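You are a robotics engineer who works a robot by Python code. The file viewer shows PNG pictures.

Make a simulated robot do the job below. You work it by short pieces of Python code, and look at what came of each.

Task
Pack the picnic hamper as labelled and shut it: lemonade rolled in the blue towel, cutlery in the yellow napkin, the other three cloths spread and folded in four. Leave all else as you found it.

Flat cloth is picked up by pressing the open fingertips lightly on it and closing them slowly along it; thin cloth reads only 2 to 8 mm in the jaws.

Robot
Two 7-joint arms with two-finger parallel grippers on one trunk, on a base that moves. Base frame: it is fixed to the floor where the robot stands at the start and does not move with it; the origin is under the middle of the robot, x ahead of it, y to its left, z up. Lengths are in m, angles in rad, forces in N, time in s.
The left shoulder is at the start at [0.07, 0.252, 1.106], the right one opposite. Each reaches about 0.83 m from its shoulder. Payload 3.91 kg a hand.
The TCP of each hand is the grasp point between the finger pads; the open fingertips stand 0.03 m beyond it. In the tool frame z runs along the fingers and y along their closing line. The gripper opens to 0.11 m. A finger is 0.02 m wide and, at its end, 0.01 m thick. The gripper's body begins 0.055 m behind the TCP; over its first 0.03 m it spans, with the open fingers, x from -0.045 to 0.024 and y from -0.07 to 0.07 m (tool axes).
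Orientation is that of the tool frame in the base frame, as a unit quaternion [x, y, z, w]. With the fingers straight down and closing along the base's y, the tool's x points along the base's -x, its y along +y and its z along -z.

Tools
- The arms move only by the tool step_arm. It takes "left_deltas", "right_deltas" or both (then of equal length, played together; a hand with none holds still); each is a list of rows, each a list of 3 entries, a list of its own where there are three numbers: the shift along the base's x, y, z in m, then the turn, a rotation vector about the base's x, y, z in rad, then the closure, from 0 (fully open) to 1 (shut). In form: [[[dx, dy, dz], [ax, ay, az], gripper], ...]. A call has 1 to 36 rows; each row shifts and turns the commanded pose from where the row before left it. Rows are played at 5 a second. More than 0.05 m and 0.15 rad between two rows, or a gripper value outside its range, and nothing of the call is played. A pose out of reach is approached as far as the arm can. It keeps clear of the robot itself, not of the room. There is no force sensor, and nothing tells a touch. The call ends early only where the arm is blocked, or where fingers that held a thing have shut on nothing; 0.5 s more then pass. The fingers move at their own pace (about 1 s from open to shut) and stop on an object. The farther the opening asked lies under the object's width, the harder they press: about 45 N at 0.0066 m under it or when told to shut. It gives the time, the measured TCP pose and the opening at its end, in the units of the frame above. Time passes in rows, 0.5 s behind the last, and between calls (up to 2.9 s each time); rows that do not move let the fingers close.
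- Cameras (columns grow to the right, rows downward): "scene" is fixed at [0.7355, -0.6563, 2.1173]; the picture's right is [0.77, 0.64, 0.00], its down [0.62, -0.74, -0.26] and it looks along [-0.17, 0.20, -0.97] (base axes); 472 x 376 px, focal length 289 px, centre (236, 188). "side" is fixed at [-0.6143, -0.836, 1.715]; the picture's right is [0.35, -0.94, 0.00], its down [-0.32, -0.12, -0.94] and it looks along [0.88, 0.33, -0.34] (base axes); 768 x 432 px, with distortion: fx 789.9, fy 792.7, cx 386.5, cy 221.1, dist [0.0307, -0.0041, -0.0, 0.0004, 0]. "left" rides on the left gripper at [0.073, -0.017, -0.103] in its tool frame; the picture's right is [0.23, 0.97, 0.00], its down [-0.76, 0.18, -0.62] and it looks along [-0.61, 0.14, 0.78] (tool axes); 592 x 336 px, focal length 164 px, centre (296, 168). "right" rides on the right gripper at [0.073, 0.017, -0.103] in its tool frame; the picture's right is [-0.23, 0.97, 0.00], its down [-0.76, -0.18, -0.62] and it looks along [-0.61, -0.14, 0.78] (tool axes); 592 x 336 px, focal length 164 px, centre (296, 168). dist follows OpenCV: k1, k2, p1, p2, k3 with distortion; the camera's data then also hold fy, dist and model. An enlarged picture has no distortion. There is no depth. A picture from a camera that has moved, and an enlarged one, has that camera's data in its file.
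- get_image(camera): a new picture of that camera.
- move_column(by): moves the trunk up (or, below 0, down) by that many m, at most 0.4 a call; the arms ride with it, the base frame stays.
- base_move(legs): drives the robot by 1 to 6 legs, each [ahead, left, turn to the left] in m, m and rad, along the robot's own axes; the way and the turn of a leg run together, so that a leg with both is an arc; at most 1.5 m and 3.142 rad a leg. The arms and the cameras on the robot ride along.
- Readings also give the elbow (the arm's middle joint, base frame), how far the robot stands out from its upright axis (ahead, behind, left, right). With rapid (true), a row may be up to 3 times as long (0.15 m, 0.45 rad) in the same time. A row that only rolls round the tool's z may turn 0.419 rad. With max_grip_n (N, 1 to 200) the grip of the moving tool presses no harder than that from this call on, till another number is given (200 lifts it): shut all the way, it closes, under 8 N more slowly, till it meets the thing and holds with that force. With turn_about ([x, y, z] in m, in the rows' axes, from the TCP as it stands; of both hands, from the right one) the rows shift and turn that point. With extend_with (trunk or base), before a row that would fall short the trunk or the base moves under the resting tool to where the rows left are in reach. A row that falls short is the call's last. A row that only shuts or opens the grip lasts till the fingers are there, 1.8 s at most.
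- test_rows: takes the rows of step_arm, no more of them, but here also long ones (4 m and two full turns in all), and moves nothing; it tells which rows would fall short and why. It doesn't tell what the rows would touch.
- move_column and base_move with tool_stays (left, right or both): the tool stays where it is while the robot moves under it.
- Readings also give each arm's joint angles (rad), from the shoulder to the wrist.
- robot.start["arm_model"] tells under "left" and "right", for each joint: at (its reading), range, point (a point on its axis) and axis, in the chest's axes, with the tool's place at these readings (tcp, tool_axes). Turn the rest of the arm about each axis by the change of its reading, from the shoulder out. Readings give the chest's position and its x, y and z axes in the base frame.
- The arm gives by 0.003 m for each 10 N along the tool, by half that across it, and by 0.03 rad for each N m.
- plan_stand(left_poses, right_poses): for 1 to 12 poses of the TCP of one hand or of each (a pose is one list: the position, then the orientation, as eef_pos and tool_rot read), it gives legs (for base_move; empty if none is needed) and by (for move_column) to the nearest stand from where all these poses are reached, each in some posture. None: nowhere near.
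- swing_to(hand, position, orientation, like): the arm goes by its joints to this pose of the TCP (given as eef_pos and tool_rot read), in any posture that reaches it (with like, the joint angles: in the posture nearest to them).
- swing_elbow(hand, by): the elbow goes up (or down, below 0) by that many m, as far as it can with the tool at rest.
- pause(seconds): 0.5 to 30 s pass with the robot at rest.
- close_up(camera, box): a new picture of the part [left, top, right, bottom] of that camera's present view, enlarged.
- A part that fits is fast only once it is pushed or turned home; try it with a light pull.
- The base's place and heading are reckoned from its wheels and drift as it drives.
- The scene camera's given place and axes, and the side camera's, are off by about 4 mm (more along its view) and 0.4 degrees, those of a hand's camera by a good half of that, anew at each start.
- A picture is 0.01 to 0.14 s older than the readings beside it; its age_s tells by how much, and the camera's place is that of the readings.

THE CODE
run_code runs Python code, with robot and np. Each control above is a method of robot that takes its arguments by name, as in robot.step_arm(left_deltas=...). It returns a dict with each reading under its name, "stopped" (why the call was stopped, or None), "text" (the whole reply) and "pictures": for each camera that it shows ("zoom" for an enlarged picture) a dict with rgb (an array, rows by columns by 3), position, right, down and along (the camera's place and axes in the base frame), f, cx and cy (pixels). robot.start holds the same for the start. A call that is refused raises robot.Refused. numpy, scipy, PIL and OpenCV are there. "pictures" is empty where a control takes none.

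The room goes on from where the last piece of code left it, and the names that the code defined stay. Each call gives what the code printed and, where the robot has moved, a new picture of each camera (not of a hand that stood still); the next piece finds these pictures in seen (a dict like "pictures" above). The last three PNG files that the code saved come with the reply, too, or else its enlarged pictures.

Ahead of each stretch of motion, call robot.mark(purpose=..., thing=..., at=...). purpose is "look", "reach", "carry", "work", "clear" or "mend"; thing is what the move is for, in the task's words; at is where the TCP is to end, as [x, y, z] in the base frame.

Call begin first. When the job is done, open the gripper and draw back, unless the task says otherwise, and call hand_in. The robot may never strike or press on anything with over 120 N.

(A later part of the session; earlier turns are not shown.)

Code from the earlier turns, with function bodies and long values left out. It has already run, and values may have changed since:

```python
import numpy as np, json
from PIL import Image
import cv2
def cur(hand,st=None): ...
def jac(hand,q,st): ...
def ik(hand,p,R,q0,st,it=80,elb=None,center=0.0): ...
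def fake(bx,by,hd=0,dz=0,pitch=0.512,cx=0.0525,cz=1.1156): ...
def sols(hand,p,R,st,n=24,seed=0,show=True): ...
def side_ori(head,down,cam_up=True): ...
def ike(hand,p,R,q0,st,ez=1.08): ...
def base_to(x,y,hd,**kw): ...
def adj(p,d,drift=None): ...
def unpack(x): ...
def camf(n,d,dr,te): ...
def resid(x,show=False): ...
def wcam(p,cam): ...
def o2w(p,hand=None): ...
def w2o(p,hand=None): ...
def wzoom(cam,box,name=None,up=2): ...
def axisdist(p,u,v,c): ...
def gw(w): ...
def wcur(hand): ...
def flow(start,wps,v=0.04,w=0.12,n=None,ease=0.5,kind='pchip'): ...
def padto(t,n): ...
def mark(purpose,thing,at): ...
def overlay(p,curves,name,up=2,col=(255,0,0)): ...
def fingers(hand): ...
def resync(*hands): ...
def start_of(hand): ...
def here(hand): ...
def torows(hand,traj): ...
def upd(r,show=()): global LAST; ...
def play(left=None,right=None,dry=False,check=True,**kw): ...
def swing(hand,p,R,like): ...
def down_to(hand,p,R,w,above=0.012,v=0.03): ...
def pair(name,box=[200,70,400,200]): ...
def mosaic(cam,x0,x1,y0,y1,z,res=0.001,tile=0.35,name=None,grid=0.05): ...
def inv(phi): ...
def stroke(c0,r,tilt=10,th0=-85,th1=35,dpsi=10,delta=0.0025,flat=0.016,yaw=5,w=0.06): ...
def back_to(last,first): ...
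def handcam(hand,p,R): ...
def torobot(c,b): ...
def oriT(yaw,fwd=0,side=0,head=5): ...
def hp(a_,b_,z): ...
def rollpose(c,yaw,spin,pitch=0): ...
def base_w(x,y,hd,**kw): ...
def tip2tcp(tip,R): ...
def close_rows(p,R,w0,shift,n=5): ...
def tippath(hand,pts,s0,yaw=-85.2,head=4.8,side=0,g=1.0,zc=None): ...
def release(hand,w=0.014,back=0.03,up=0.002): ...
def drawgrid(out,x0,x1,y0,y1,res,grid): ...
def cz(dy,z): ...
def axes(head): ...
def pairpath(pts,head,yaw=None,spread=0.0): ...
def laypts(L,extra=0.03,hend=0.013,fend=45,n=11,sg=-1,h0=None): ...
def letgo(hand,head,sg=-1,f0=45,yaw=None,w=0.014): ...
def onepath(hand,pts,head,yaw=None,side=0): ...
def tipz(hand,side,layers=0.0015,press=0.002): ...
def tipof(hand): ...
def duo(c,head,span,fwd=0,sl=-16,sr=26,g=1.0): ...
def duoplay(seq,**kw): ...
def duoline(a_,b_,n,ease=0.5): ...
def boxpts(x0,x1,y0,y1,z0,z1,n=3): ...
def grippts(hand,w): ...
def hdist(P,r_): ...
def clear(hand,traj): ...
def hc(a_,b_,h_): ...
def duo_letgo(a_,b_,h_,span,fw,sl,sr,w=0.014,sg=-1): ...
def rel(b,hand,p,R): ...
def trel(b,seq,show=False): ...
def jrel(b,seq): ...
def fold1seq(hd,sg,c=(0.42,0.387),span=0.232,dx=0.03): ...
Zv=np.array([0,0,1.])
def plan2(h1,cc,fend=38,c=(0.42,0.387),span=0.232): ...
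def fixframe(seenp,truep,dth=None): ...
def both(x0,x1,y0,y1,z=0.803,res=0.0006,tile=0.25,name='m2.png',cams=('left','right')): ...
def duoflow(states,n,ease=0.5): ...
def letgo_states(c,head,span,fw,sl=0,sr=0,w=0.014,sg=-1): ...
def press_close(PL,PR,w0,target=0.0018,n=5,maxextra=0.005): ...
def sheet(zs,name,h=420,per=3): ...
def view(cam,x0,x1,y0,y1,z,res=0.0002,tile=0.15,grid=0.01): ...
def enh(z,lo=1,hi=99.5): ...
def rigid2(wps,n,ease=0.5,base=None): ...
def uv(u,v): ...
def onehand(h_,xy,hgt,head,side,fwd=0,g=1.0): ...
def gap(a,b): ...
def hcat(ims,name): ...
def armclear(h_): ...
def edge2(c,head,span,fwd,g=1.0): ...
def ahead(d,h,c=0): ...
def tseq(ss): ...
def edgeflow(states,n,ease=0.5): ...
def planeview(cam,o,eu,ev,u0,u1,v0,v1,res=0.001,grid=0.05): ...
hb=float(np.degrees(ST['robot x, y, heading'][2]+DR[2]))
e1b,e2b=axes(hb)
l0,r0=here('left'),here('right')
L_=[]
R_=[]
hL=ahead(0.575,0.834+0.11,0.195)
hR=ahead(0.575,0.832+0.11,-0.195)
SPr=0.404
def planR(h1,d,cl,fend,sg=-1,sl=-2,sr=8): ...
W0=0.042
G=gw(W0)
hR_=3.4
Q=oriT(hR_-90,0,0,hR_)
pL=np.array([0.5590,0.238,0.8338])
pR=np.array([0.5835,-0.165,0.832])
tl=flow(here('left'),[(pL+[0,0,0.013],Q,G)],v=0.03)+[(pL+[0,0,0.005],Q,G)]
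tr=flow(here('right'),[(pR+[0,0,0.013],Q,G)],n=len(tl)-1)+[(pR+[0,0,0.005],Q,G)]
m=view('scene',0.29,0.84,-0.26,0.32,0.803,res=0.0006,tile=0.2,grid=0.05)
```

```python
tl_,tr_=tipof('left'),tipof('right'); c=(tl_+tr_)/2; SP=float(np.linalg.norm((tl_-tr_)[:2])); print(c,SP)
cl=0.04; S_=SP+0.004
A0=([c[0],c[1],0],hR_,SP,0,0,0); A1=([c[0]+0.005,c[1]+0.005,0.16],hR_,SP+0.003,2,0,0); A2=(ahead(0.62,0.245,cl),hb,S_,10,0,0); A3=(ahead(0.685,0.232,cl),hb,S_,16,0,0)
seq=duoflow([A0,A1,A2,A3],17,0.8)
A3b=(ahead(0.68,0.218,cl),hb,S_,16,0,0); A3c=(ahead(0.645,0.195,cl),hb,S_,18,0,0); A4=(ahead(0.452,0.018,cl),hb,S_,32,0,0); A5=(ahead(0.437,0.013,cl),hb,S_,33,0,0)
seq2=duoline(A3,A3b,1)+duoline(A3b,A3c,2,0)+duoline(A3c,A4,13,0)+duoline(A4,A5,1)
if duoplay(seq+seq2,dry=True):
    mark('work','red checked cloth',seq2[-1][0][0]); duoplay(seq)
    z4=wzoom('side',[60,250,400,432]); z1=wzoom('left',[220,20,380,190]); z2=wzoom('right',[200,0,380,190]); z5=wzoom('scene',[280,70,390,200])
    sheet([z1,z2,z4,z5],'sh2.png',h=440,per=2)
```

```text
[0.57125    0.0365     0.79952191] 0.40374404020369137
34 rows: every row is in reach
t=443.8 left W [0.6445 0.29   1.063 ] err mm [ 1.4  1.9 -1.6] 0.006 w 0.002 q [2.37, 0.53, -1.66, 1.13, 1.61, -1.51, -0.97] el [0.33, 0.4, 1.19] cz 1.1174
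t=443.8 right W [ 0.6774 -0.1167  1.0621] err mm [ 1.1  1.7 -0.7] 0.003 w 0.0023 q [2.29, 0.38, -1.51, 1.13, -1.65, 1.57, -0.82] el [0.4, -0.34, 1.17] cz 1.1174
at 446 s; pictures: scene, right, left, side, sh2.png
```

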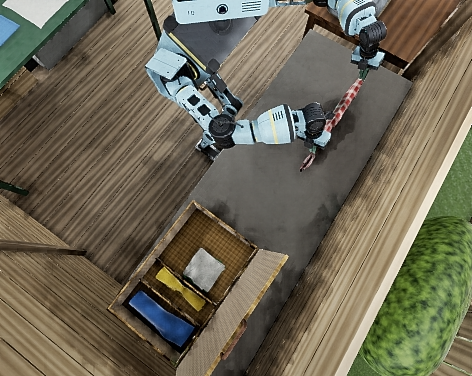

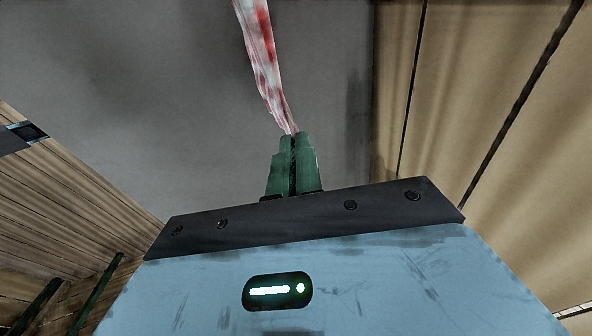

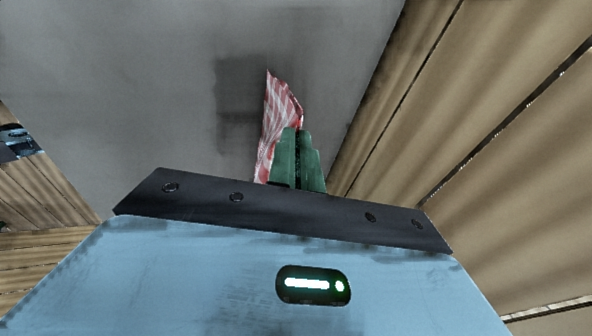

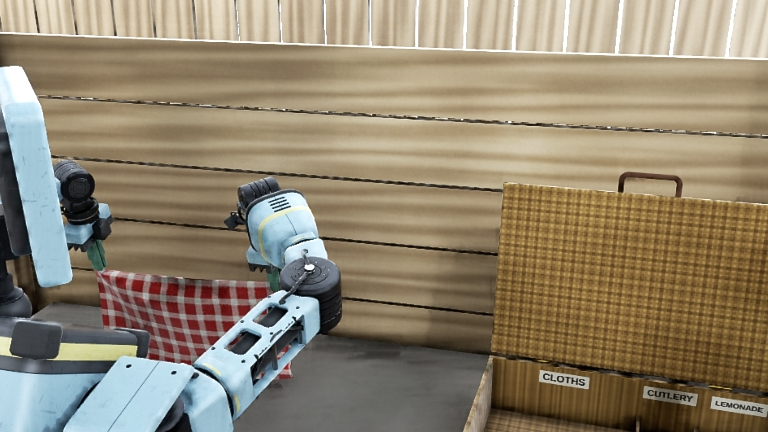

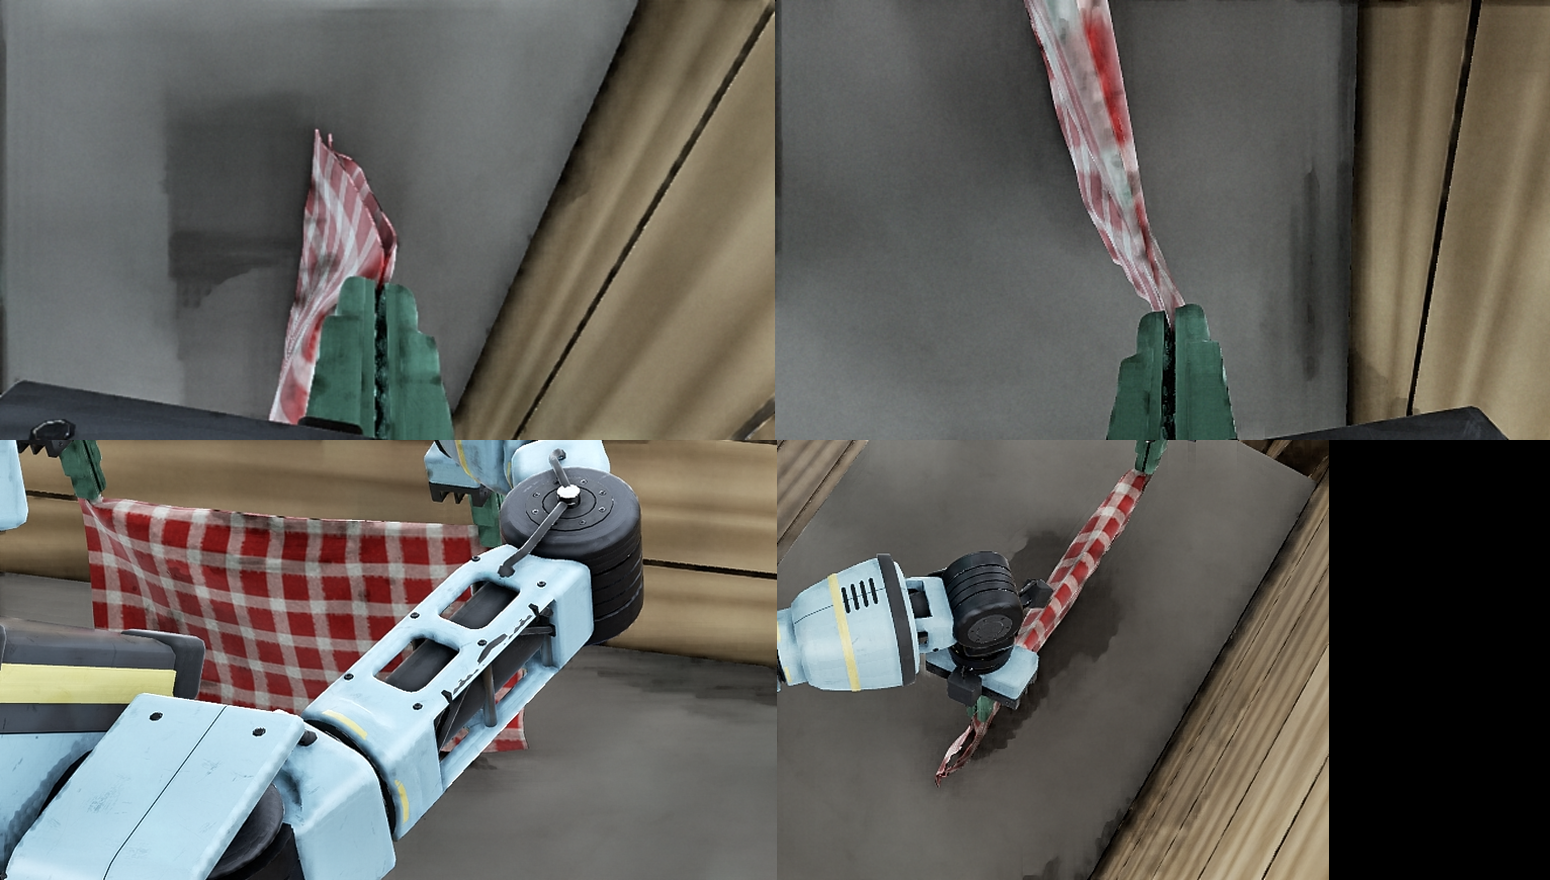

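```python
duoplay(seq2)
_=pair('p.png',[200,0,500,190])
m=view('scene',0.35,0.75,-0.22,0.36,0.805,res=0.0006,tile=0.2,grid=0.05); Image.fromarray(m).save('v1.png')
```

```text
t=450.4 left W [0.3891 0.2699 0.8407] err mm [ 1.2  2.6 -1.2] 0.009 w 0.0018 q [2.0, 1.09, -1.93, 2.46, 0.62, -1.3, 0.01] el [0.21, 0.54, 1.08] cz 1.1177
t=450.4 right W [ 0.4225 -0.138   0.839 ] err mm [ 1.4  1.1 -1.1] 0.007 w 0.0023 q [1.92, 0.78, -1.86, 2.42, -2.52, 1.49, 0.19] el [0.35, -0.46, 1.06] cz 1.1177
at 450 s; pictures: scene, right, left, side, p.png, v1.png
```

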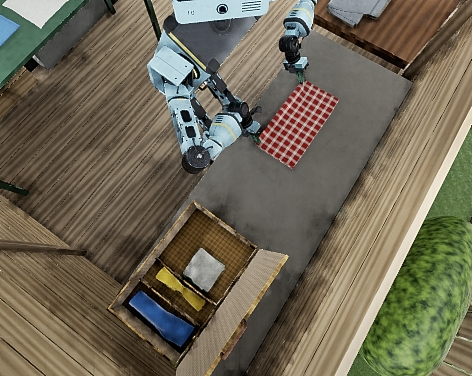

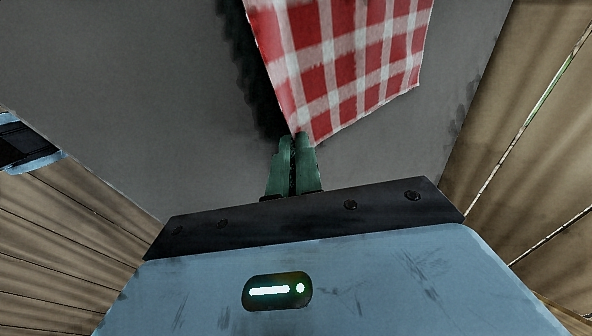

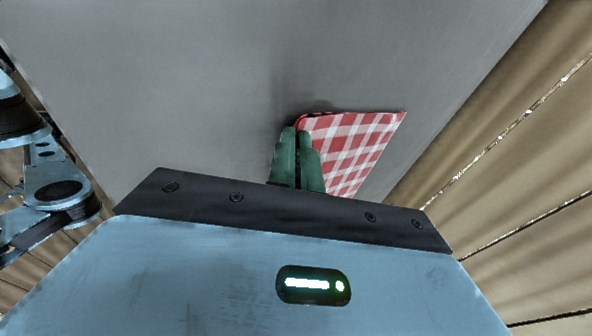

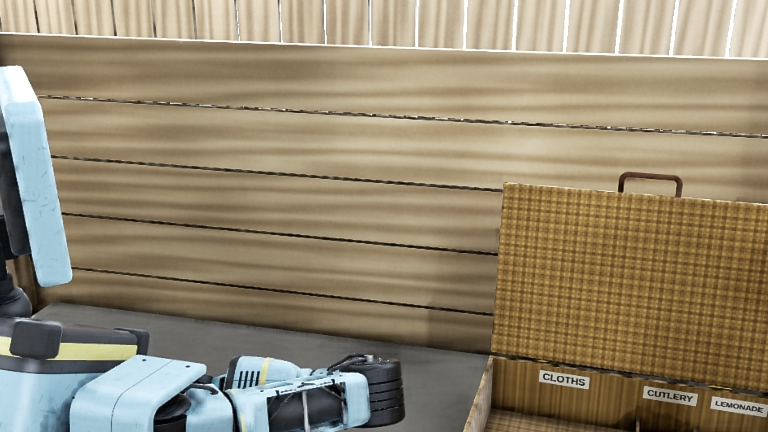

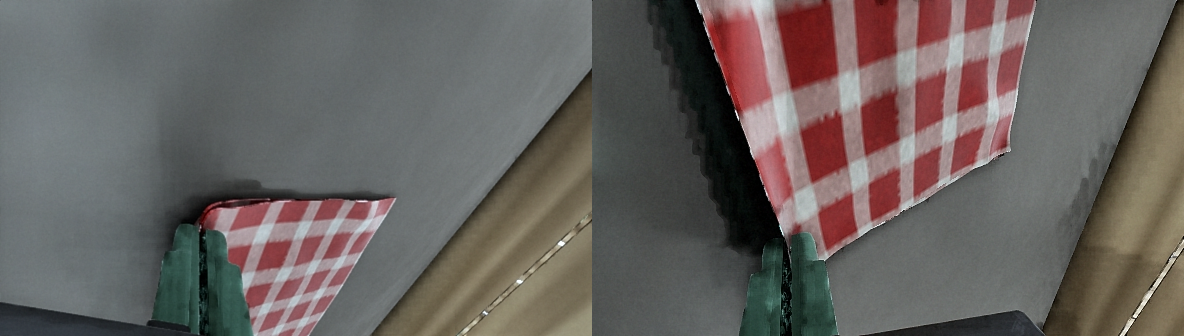

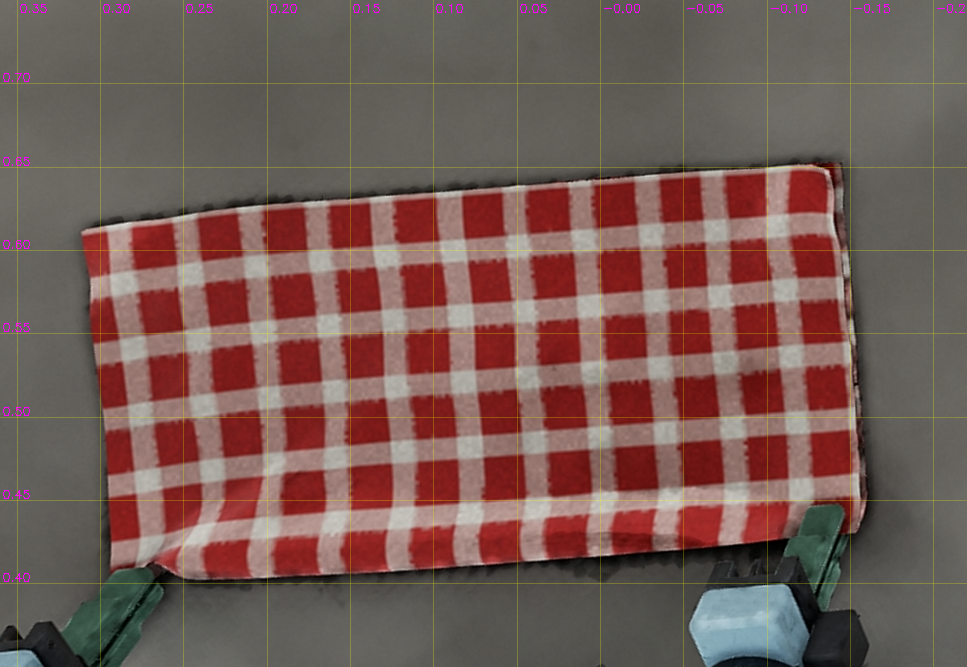

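```python
LS=[]
for d,dz,df in [(0,0.001,0),(0,0.003,0),(0.006,0.006,3),(0.014,0.012,8),(0.02,0.026,15),(0.018,0.047,22)]:
    LS.append((A5[0]-e1b*d+Zv*dz,hb,S_,33-df,0,0,gw(0.014)))
seq=[duo(*s) for s in LS]
cm=np.array([0.5185,0.077,0]); h2=hb-90-1.5
S1=(np.array([0.485,0.073,0.11]),hb-30,0.32,2,0,2,gw(0.03)); S2=(cm+Zv*0.085,h2,0.186,0,0,6,gw(0.04))
seq+=duoflow([LS[-1],S1,S2],17,0.4)
print(min(gap(*a)[0] for a in seq))
if duoplay(seq,dry=True):
    mark('clear','red checked cloth',seq[5][0][0]); duoplay(seq[:6]); mark('reach','red checked cloth',seq[-1][0][0]); duoplay(seq[6:])
    _=both(0.36,0.70,-0.18,0.34,z=0.804,cams=('left','right'),res=0.0007,tile=0.27)
    a_=view('left',0.57,0.67,0.02,0.15,0.804,res=0.0002); b_=view('right',0.37,0.47,0.01,0.14,0.808,res=0.0002); hcat([a_,b_],'v1.png')
```

```text
0.032
23 rows: every row is in reach
t=452.2 left W [0.382  0.2688 0.8919] err mm [ 1.4  2.1 -1.3] 0.008 w 0.0139 q [2.22, 1.05, -1.83, 2.32, 1.35, -1.37, -0.27] el [0.22, 0.53, 1.13] cz 1.117
t=452.2 right W [ 0.4148 -0.1386  0.8902] err mm [ 1.1  1.2 -1.2] 0.004 w 0.0142 q [2.06, 0.78, -1.67, 2.3, -1.85, 1.49, -0.04] el [0.35, -0.46, 1.1] cz 1.117
t=456.1 left W [0.6121 0.0844 0.918 ] err mm [ 0.7  2.2 -0.8] 0.005 w 0.0389 q [2.14, 0.09, -1.69, 0.95, 1.68, -1.52, -2.31] el [0.38, 0.27, 1.12] cz 1.1172
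t=456.1 right W [0.4238 0.0734 0.9165] err mm [ 1.3  1.7 -1.1] 0.006 w 0.0392 q [2.08, 0.12, -1.59, 1.74, -1.67, 1.55, 1.65] el [0.42, -0.25, 1.11] cz 1.1172
at 456 s; pictures: scene, right, left, side, m2.png, v1.png
```

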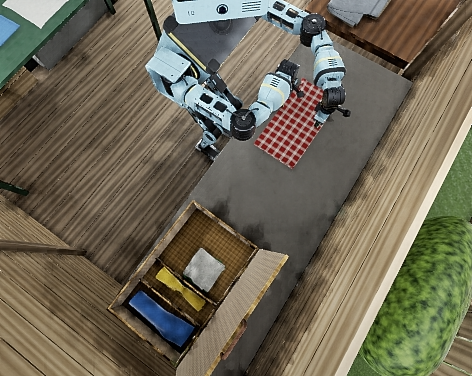

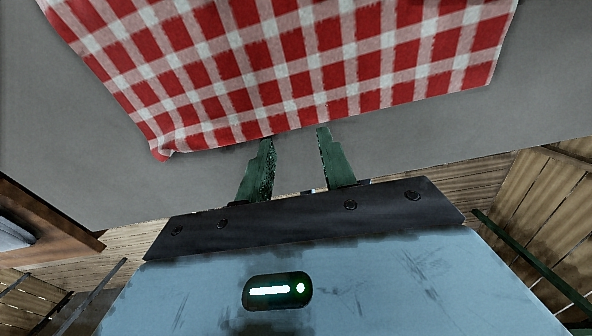

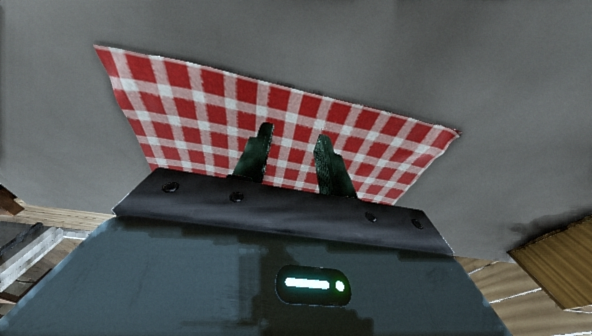

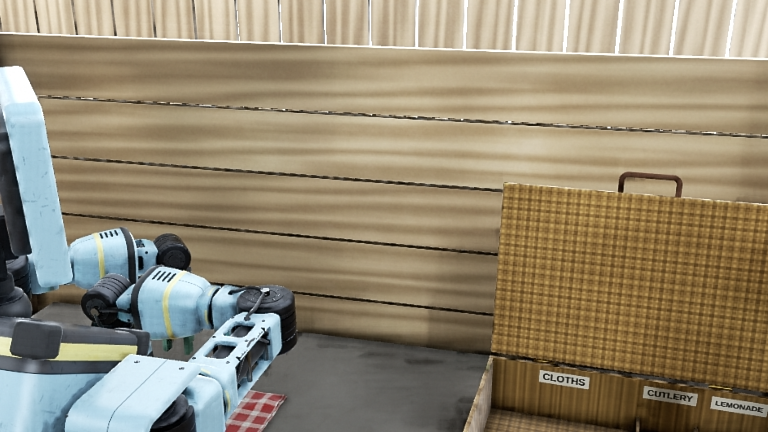

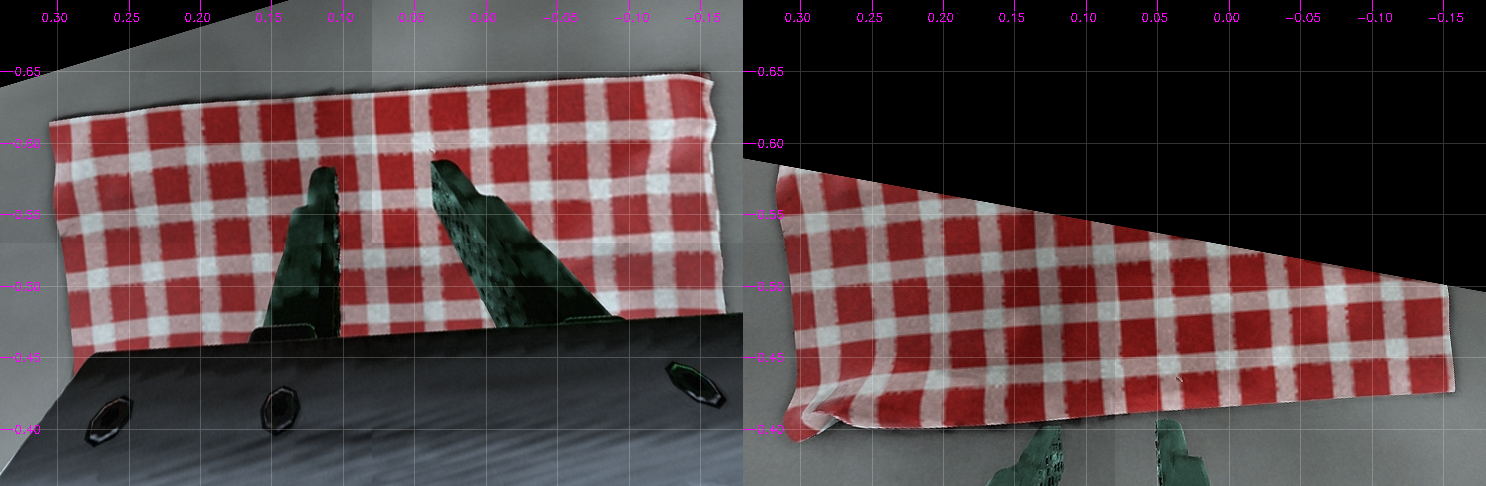

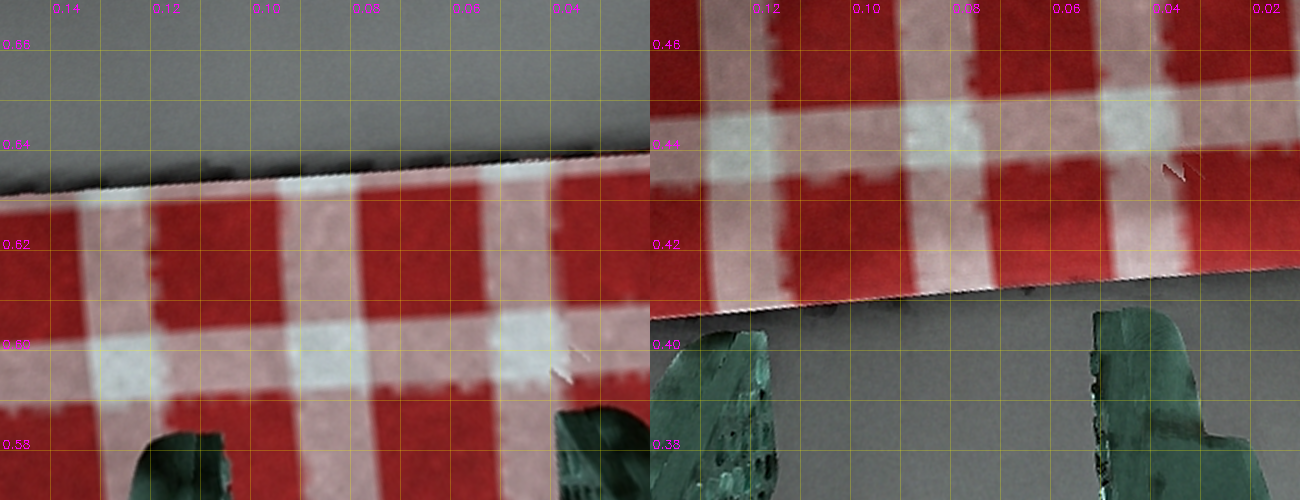

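```python
resync()
W0=0.044; G=gw(W0); h2=-88.0
TLx=[0.606,0.079]; TRx=[0.432,0.0735]; sl,sr=-4,9
tl=flow(here('left'),[onehand('left',TLx,0.014,h2,sl,0,G)],v=0.03)+[onehand('left',TLx,0.006,h2,sl,0,G)]
tr=flow(here('right'),[onehand('right',TRx,0.014,h2,sr,0,G)],n=len(tl)-1)+[onehand('right',TRx,0.006,h2,sr,0,G)]
print(gap(tl[-1],tr[-1]))
if play(left=tl,right=tr,dry=True):
    play(left=tl,right=tr)
    press_close(onehand('left',TLx,-0.002,h2,sl,0,G)[:2],onehand('right',TRx,-0.003,h2,sr,0,G)[:2],W0,target=0.0035,n=8)
    _=both(0.36,0.70,-0.18,0.34,z=0.804,cams=('left','scene'),res=0.0007,tile=0.27)
    z1=wzoom('left',[255,90,345,150]); z2=wzoom('right',[200,20,400,170]); sheet([z1,z2],'sh4.png',h=480,per=2)
```

```text
(np.float64(0.036), array([-0.07 ,  0.02 , -0.103]), array([ 0.098,  0.017, -0.088]))
4 rows: every row is in reach
t=457.2 left W [0.6088 0.0788 0.8395] err mm [ 0.7 -0.3 -0.7] 0.004 w 0.0428 q [2.0, 0.03, -1.7, 0.81, 1.65, -1.47, -2.41] el [0.38, 0.24, 1.08] cz 1.1173
t=457.2 right W [0.4266 0.0732 0.839 ] err mm [-0.7 -0.1  0.2] 0.003 w 0.0423 q [1.99, 0.1, -1.73, 1.73, -1.85, 1.44, 1.71] el [0.41, -0.24, 1.07] cz 1.1173
t=457.7 left W [0.6086 0.0791 0.8352] err mm [0.5 0.  3. ] 0.005 w 0.0428 q [1.99, 0.02, -1.7, 0.8, 1.64, -1.46, -2.42] el [0.38, 0.24, 1.07] cz 1.1175
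t=457.7 right W [0.4264 0.0732 0.8337] err mm [-0.9 -0.1  3.9] 0.004 w 0.0423 q [1.98, 0.1, -1.74, 1.72, -1.86, 1.43, 1.71] el [0.41, -0.24, 1.07] cz 1.1175
t=462.2 left W [0.6084 0.0781 0.835 ] err mm [ 0.4 -1.   3.3] 0.008 w 0.0022 q [1.98, 0.02, -1.7, 0.81, 1.63, -1.46, -2.41] el [0.38, 0.24, 1.07] cz 1.1173
t=462.2 right W [0.4269 0.0735 0.8337] err mm [-0.4  0.2  3.9] 0.006 w 0.0025 q [1.98, 0.1, -1.74, 1.72, -1.86, 1.44, 1.72] el [0.41, -0.24, 1.07] cz 1.1173
at 462 s; pictures: scene, right, left, side, m2.png, sh4.png
```

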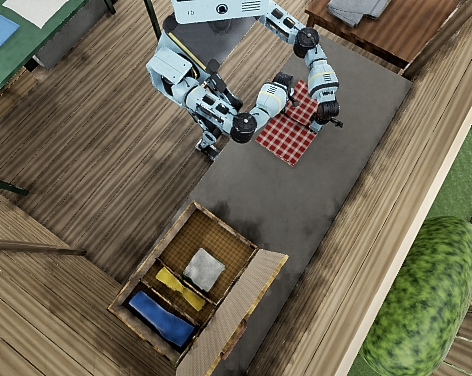

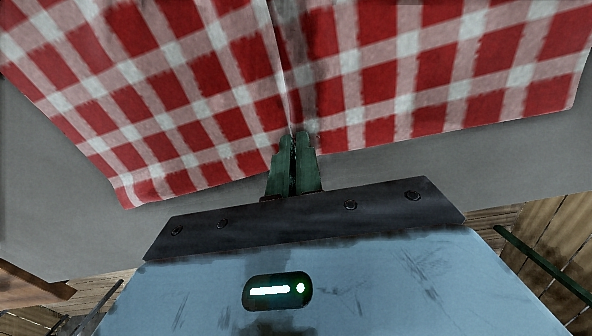

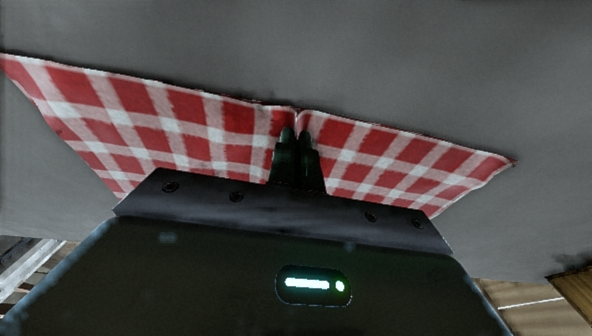

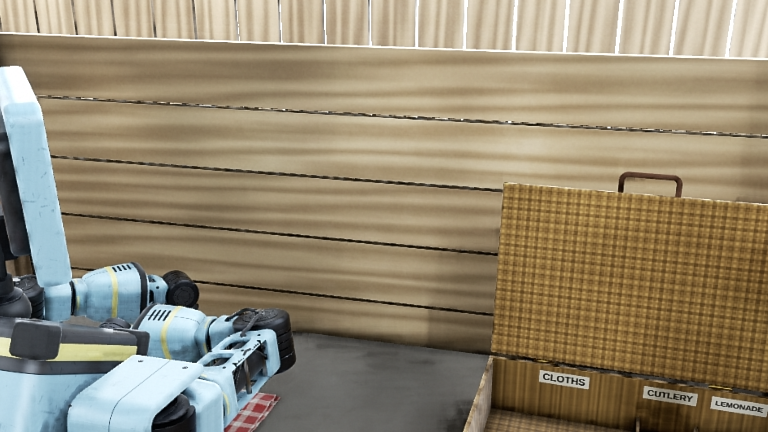

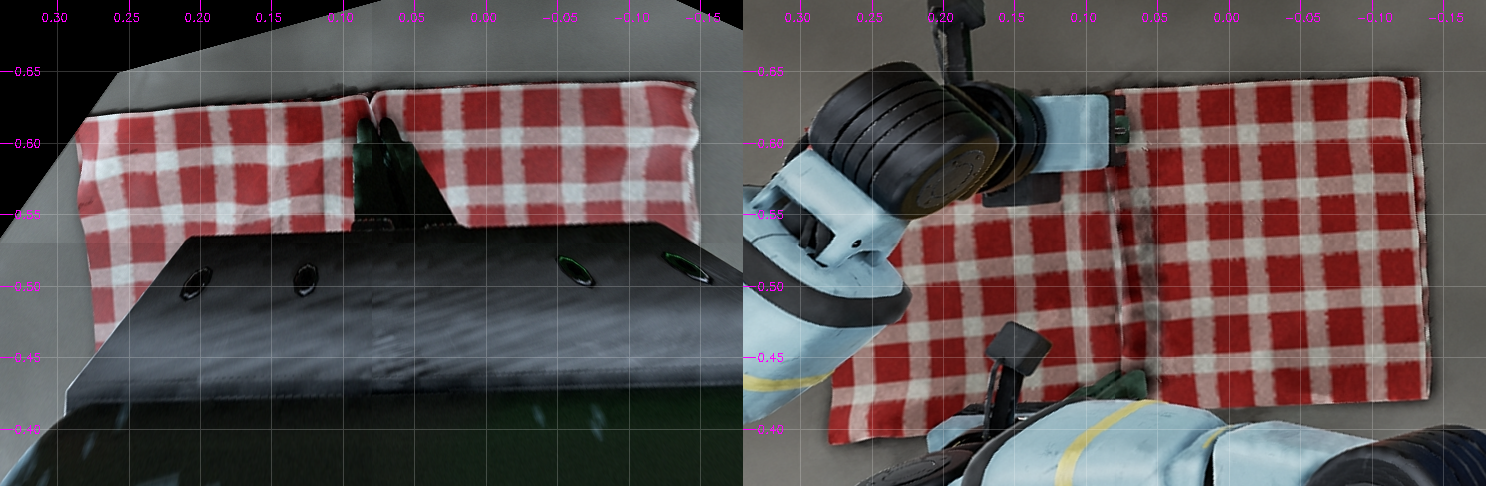

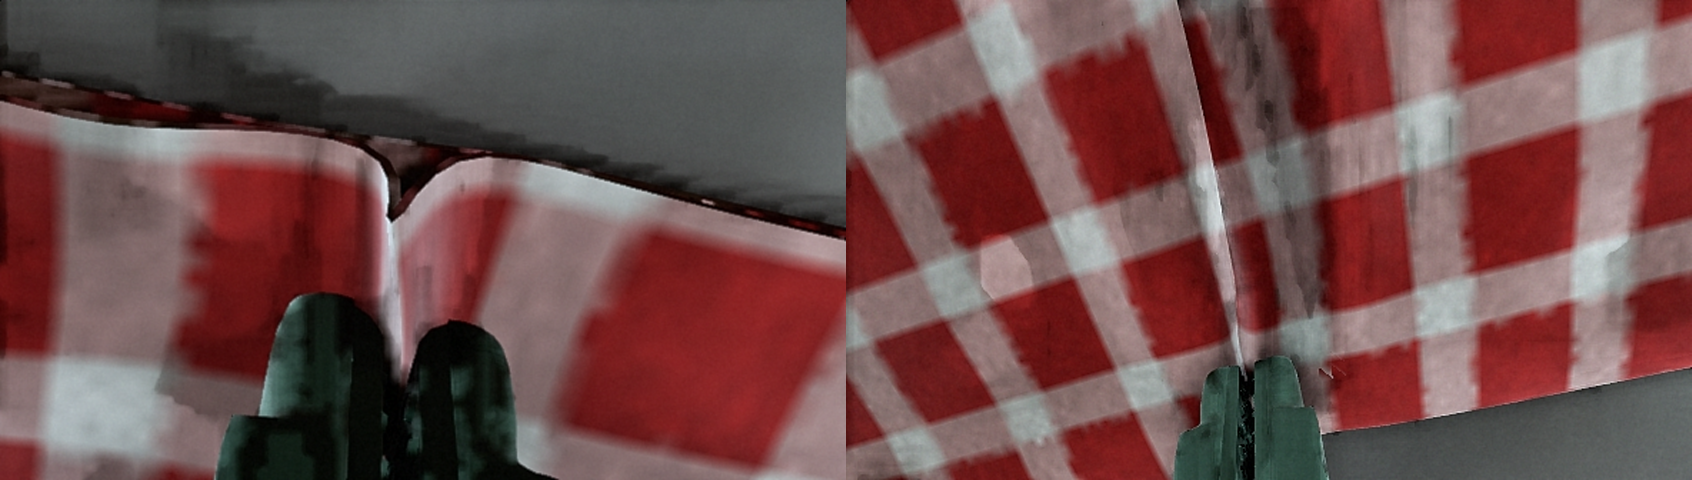

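```python
def gam(z,g=0.5): return (255*(z['rgb']/255.)**g).astype(np.uint8)
z1=wzoom('left',[280,98,320,124]); z2=wzoom('left',[0,35,300,130]); z3=wzoom('left',[300,90,530,190])
Image.fromarray(cv2.resize(gam(z1),None,fx=2,fy=2,interpolation=cv2.INTER_CUBIC)).save('a1.png')
Image.fromarray(np.vstack([cv2.resize(gam(z,0.7),None,fx=2,fy=2,interpolation=cv2.INTER_CUBIC) for z in (z2,z3)])).save('a2.png')
z5=wzoom('scene',[305,110,335,145],'a3.png',up=2)
```

```text
at 462 s; pictures: a1.png, a2.png, a3.png
```

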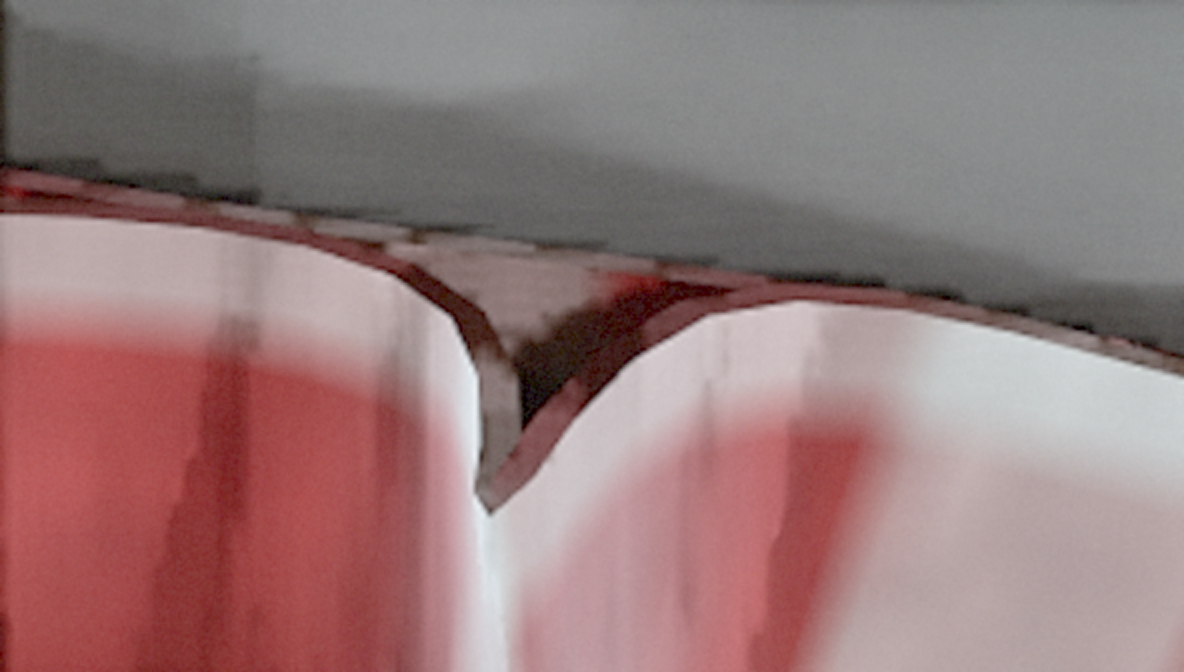

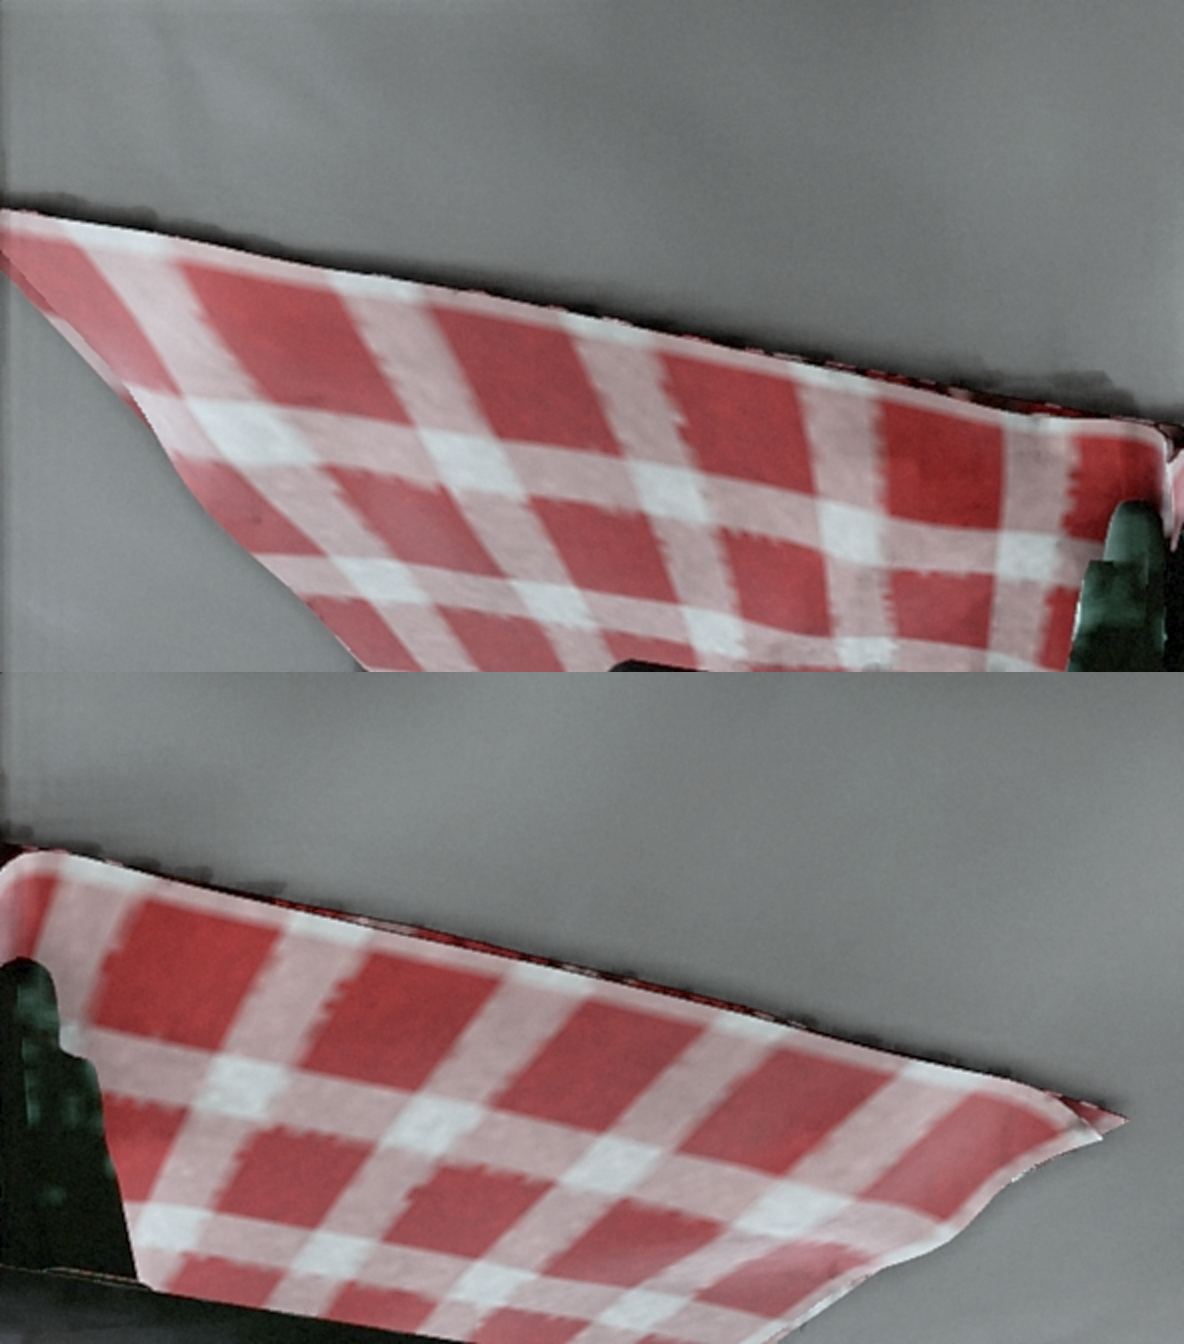

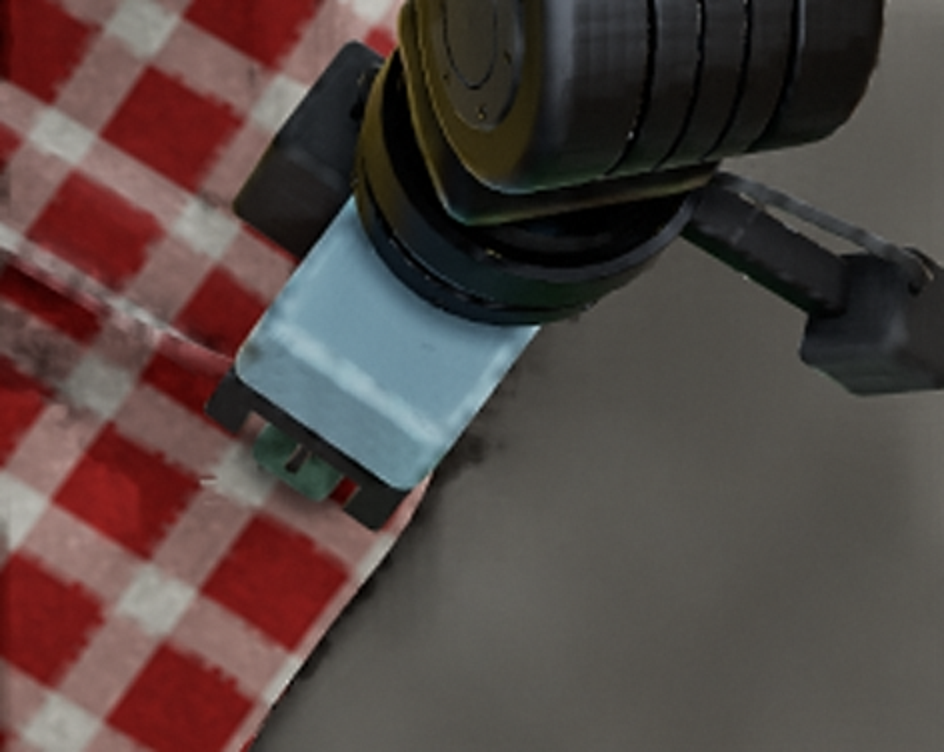

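```python
l0,r0=here('left'),here('right'); mark('mend','red checked cloth',l0[0])
ex=np.array([0.9995,0.032,0])
L_=[(l0[0]+[0,0,0.001],l0[1],gw(0.014)),(l0[0]+[0,0,0.001],l0[1],gw(0.02))]
R_=[(r0[0]+ex*dx+[0,0,dz],r0[1],1.0) for dx,dz in ((0,0.002),(0,0.008),(0.002,0.022),(0.005,0.038),(0.009,0.053),(0.012,0.063))]
print(gap(L_[-1],R_[-1]))
play(left=L_,right=R_)
z1=wzoom('left',[265,90,335,135]); z2=wzoom('right',[180,0,420,170]); z3=wzoom('side',[190,370,310,432]); z5=wzoom('scene',[245,70,345,175])
sheet([gam(z1,0.6),z2,z3,z5],'sh2.png',h=440,per=2)
```

```text
(np.float64(0.035), array([ 0.  ,  0.  , -0.19]), array([ 0.098,  0.006, -0.108]))
t=463.8 left W [0.6087 0.0794 0.835 ] err mm [0.6 0.3 2.3] 0.004 w 0.02 q [1.98, 0.03, -1.69, 0.81, 1.63, -1.46, -2.41] el [0.38, 0.24, 1.07] cz 1.1169
t=463.8 right W [0.4385 0.0736 0.8934] err mm [-0.8 -0.2  0.6] 0.006 w 0.0025 q [2.06, 0.11, -1.65, 1.72, -1.76, 1.52, 1.67] el [0.42, -0.24, 1.1] cz 1.1169
at 464 s; pictures: scene, right, left, side, sh2.png
```

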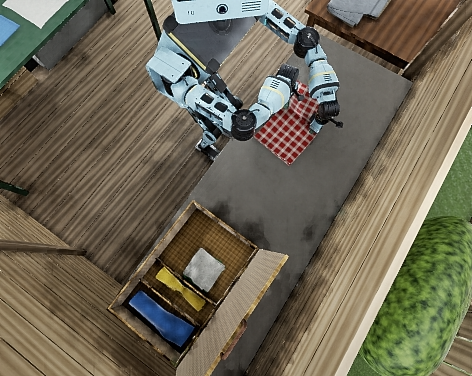

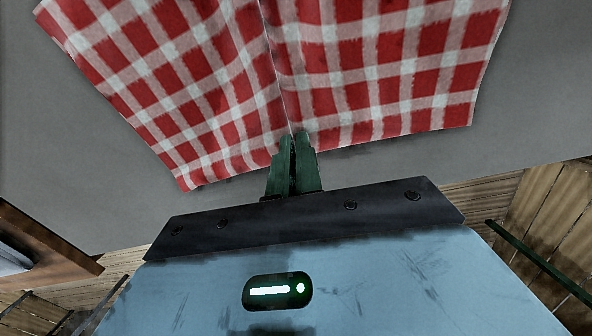

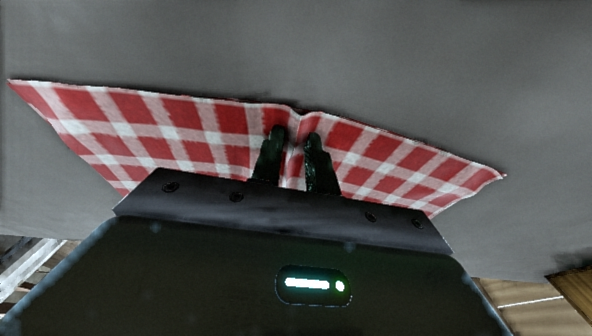

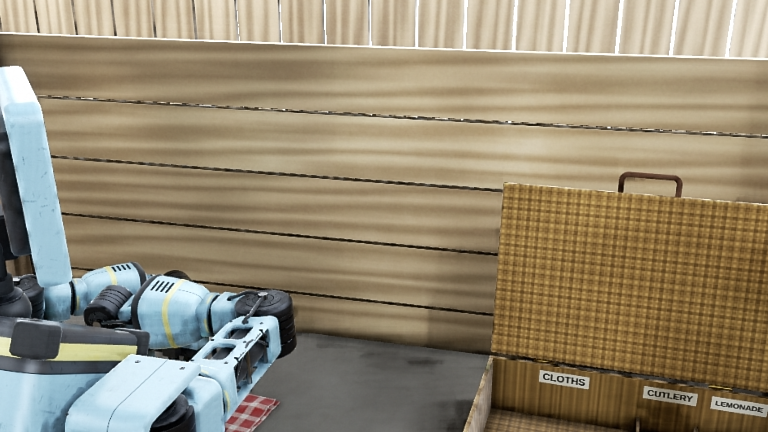

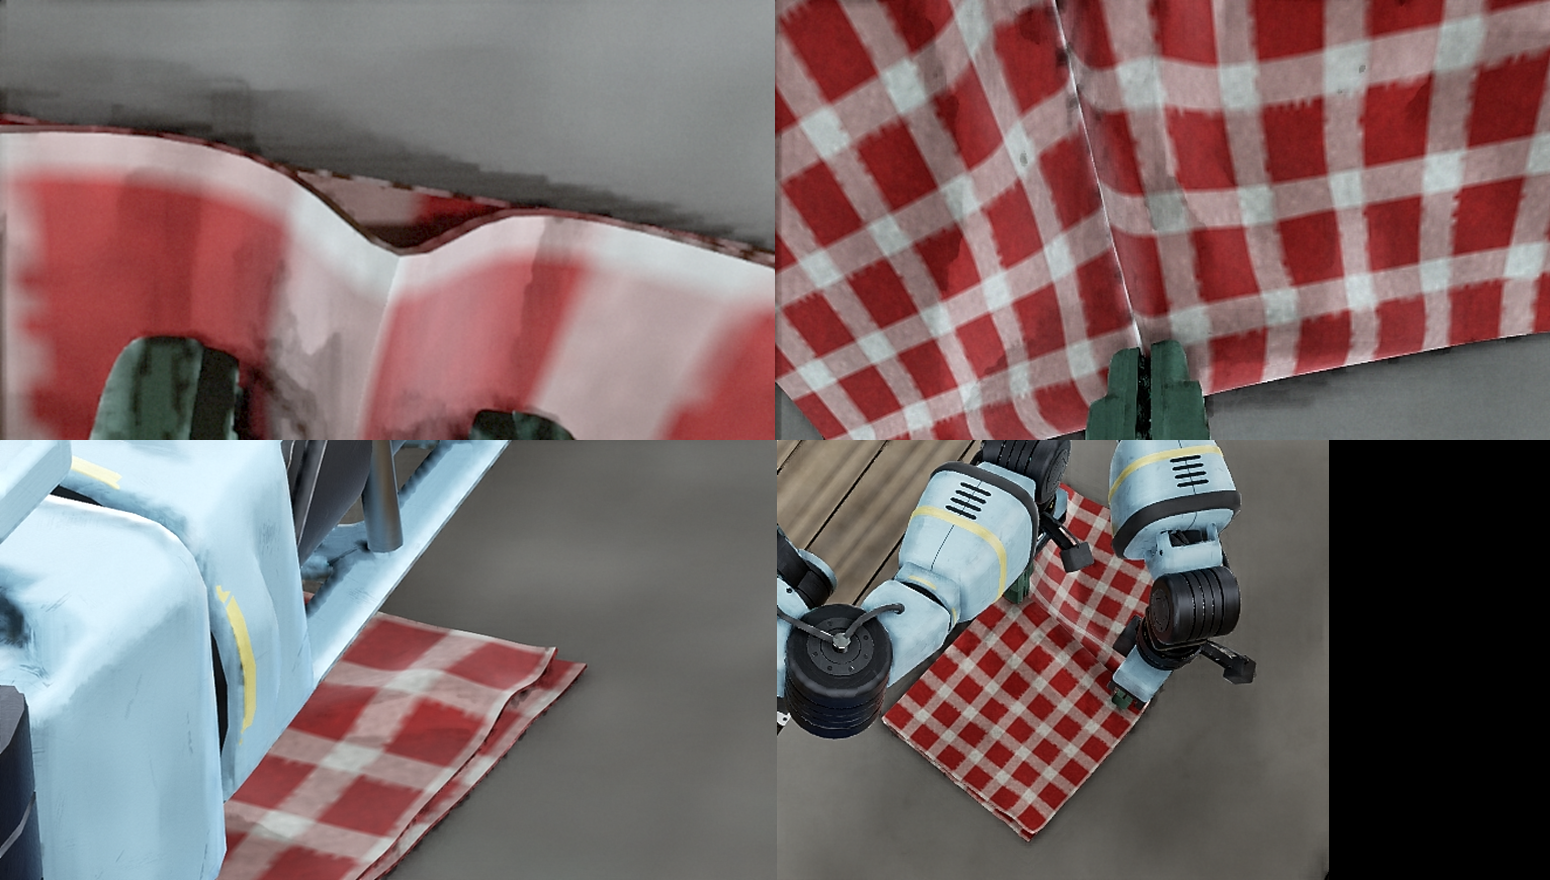

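```python
l1,r1=here('left'),here('right')
L_=[(l1[0]-[0,0,0.0015],l1[1],gw(0.02)),(l1[0]-[0,0,0.003],l1[1],gw(0.02))]
R_=[(r1[0]+ex*dx+[0,0,dz],r1[1],1.0) for dx,dz in ((0,0.005),(0.001,0.012),(0.002,0.018))]
print(gap(L_[-1],R_[-1]))
play(left=L_,right=R_)
z1=wzoom('left',[265,90,335,135]); z2=wzoom('right',[180,0,420,170]); z3=wzoom('left',[255,120,345,200]); z5=wzoom('scene',[245,70,345,175])
sheet([gam(z1,0.6),z2,gam(z3,0.6),z5],'sh2.png',h=440,per=2)
```

```text
(np.float64(0.029), array([ 0.  ,  0.  , -0.19]), array([ 0.098,  0.006, -0.088]))
t=464.8 left W [0.6088 0.079  0.8348] err mm [ 0.7 -0.1  5.1] 0.004 w 0.0198 q [2.0, 0.02, -1.73, 0.8, 1.68, -1.45, -2.42] el [0.38, 0.24, 1.08] cz 1.1165
t=464.8 right W [0.4416 0.0733 0.9107] err mm [ 0.3 -0.5 -0.1] 0.009 w 0.0025 q [2.09, 0.11, -1.62, 1.72, -1.74, 1.54, 1.66] el [0.42, -0.25, 1.11] cz 1.1165
at 465 s; pictures: scene, right, side, sh2.png
```

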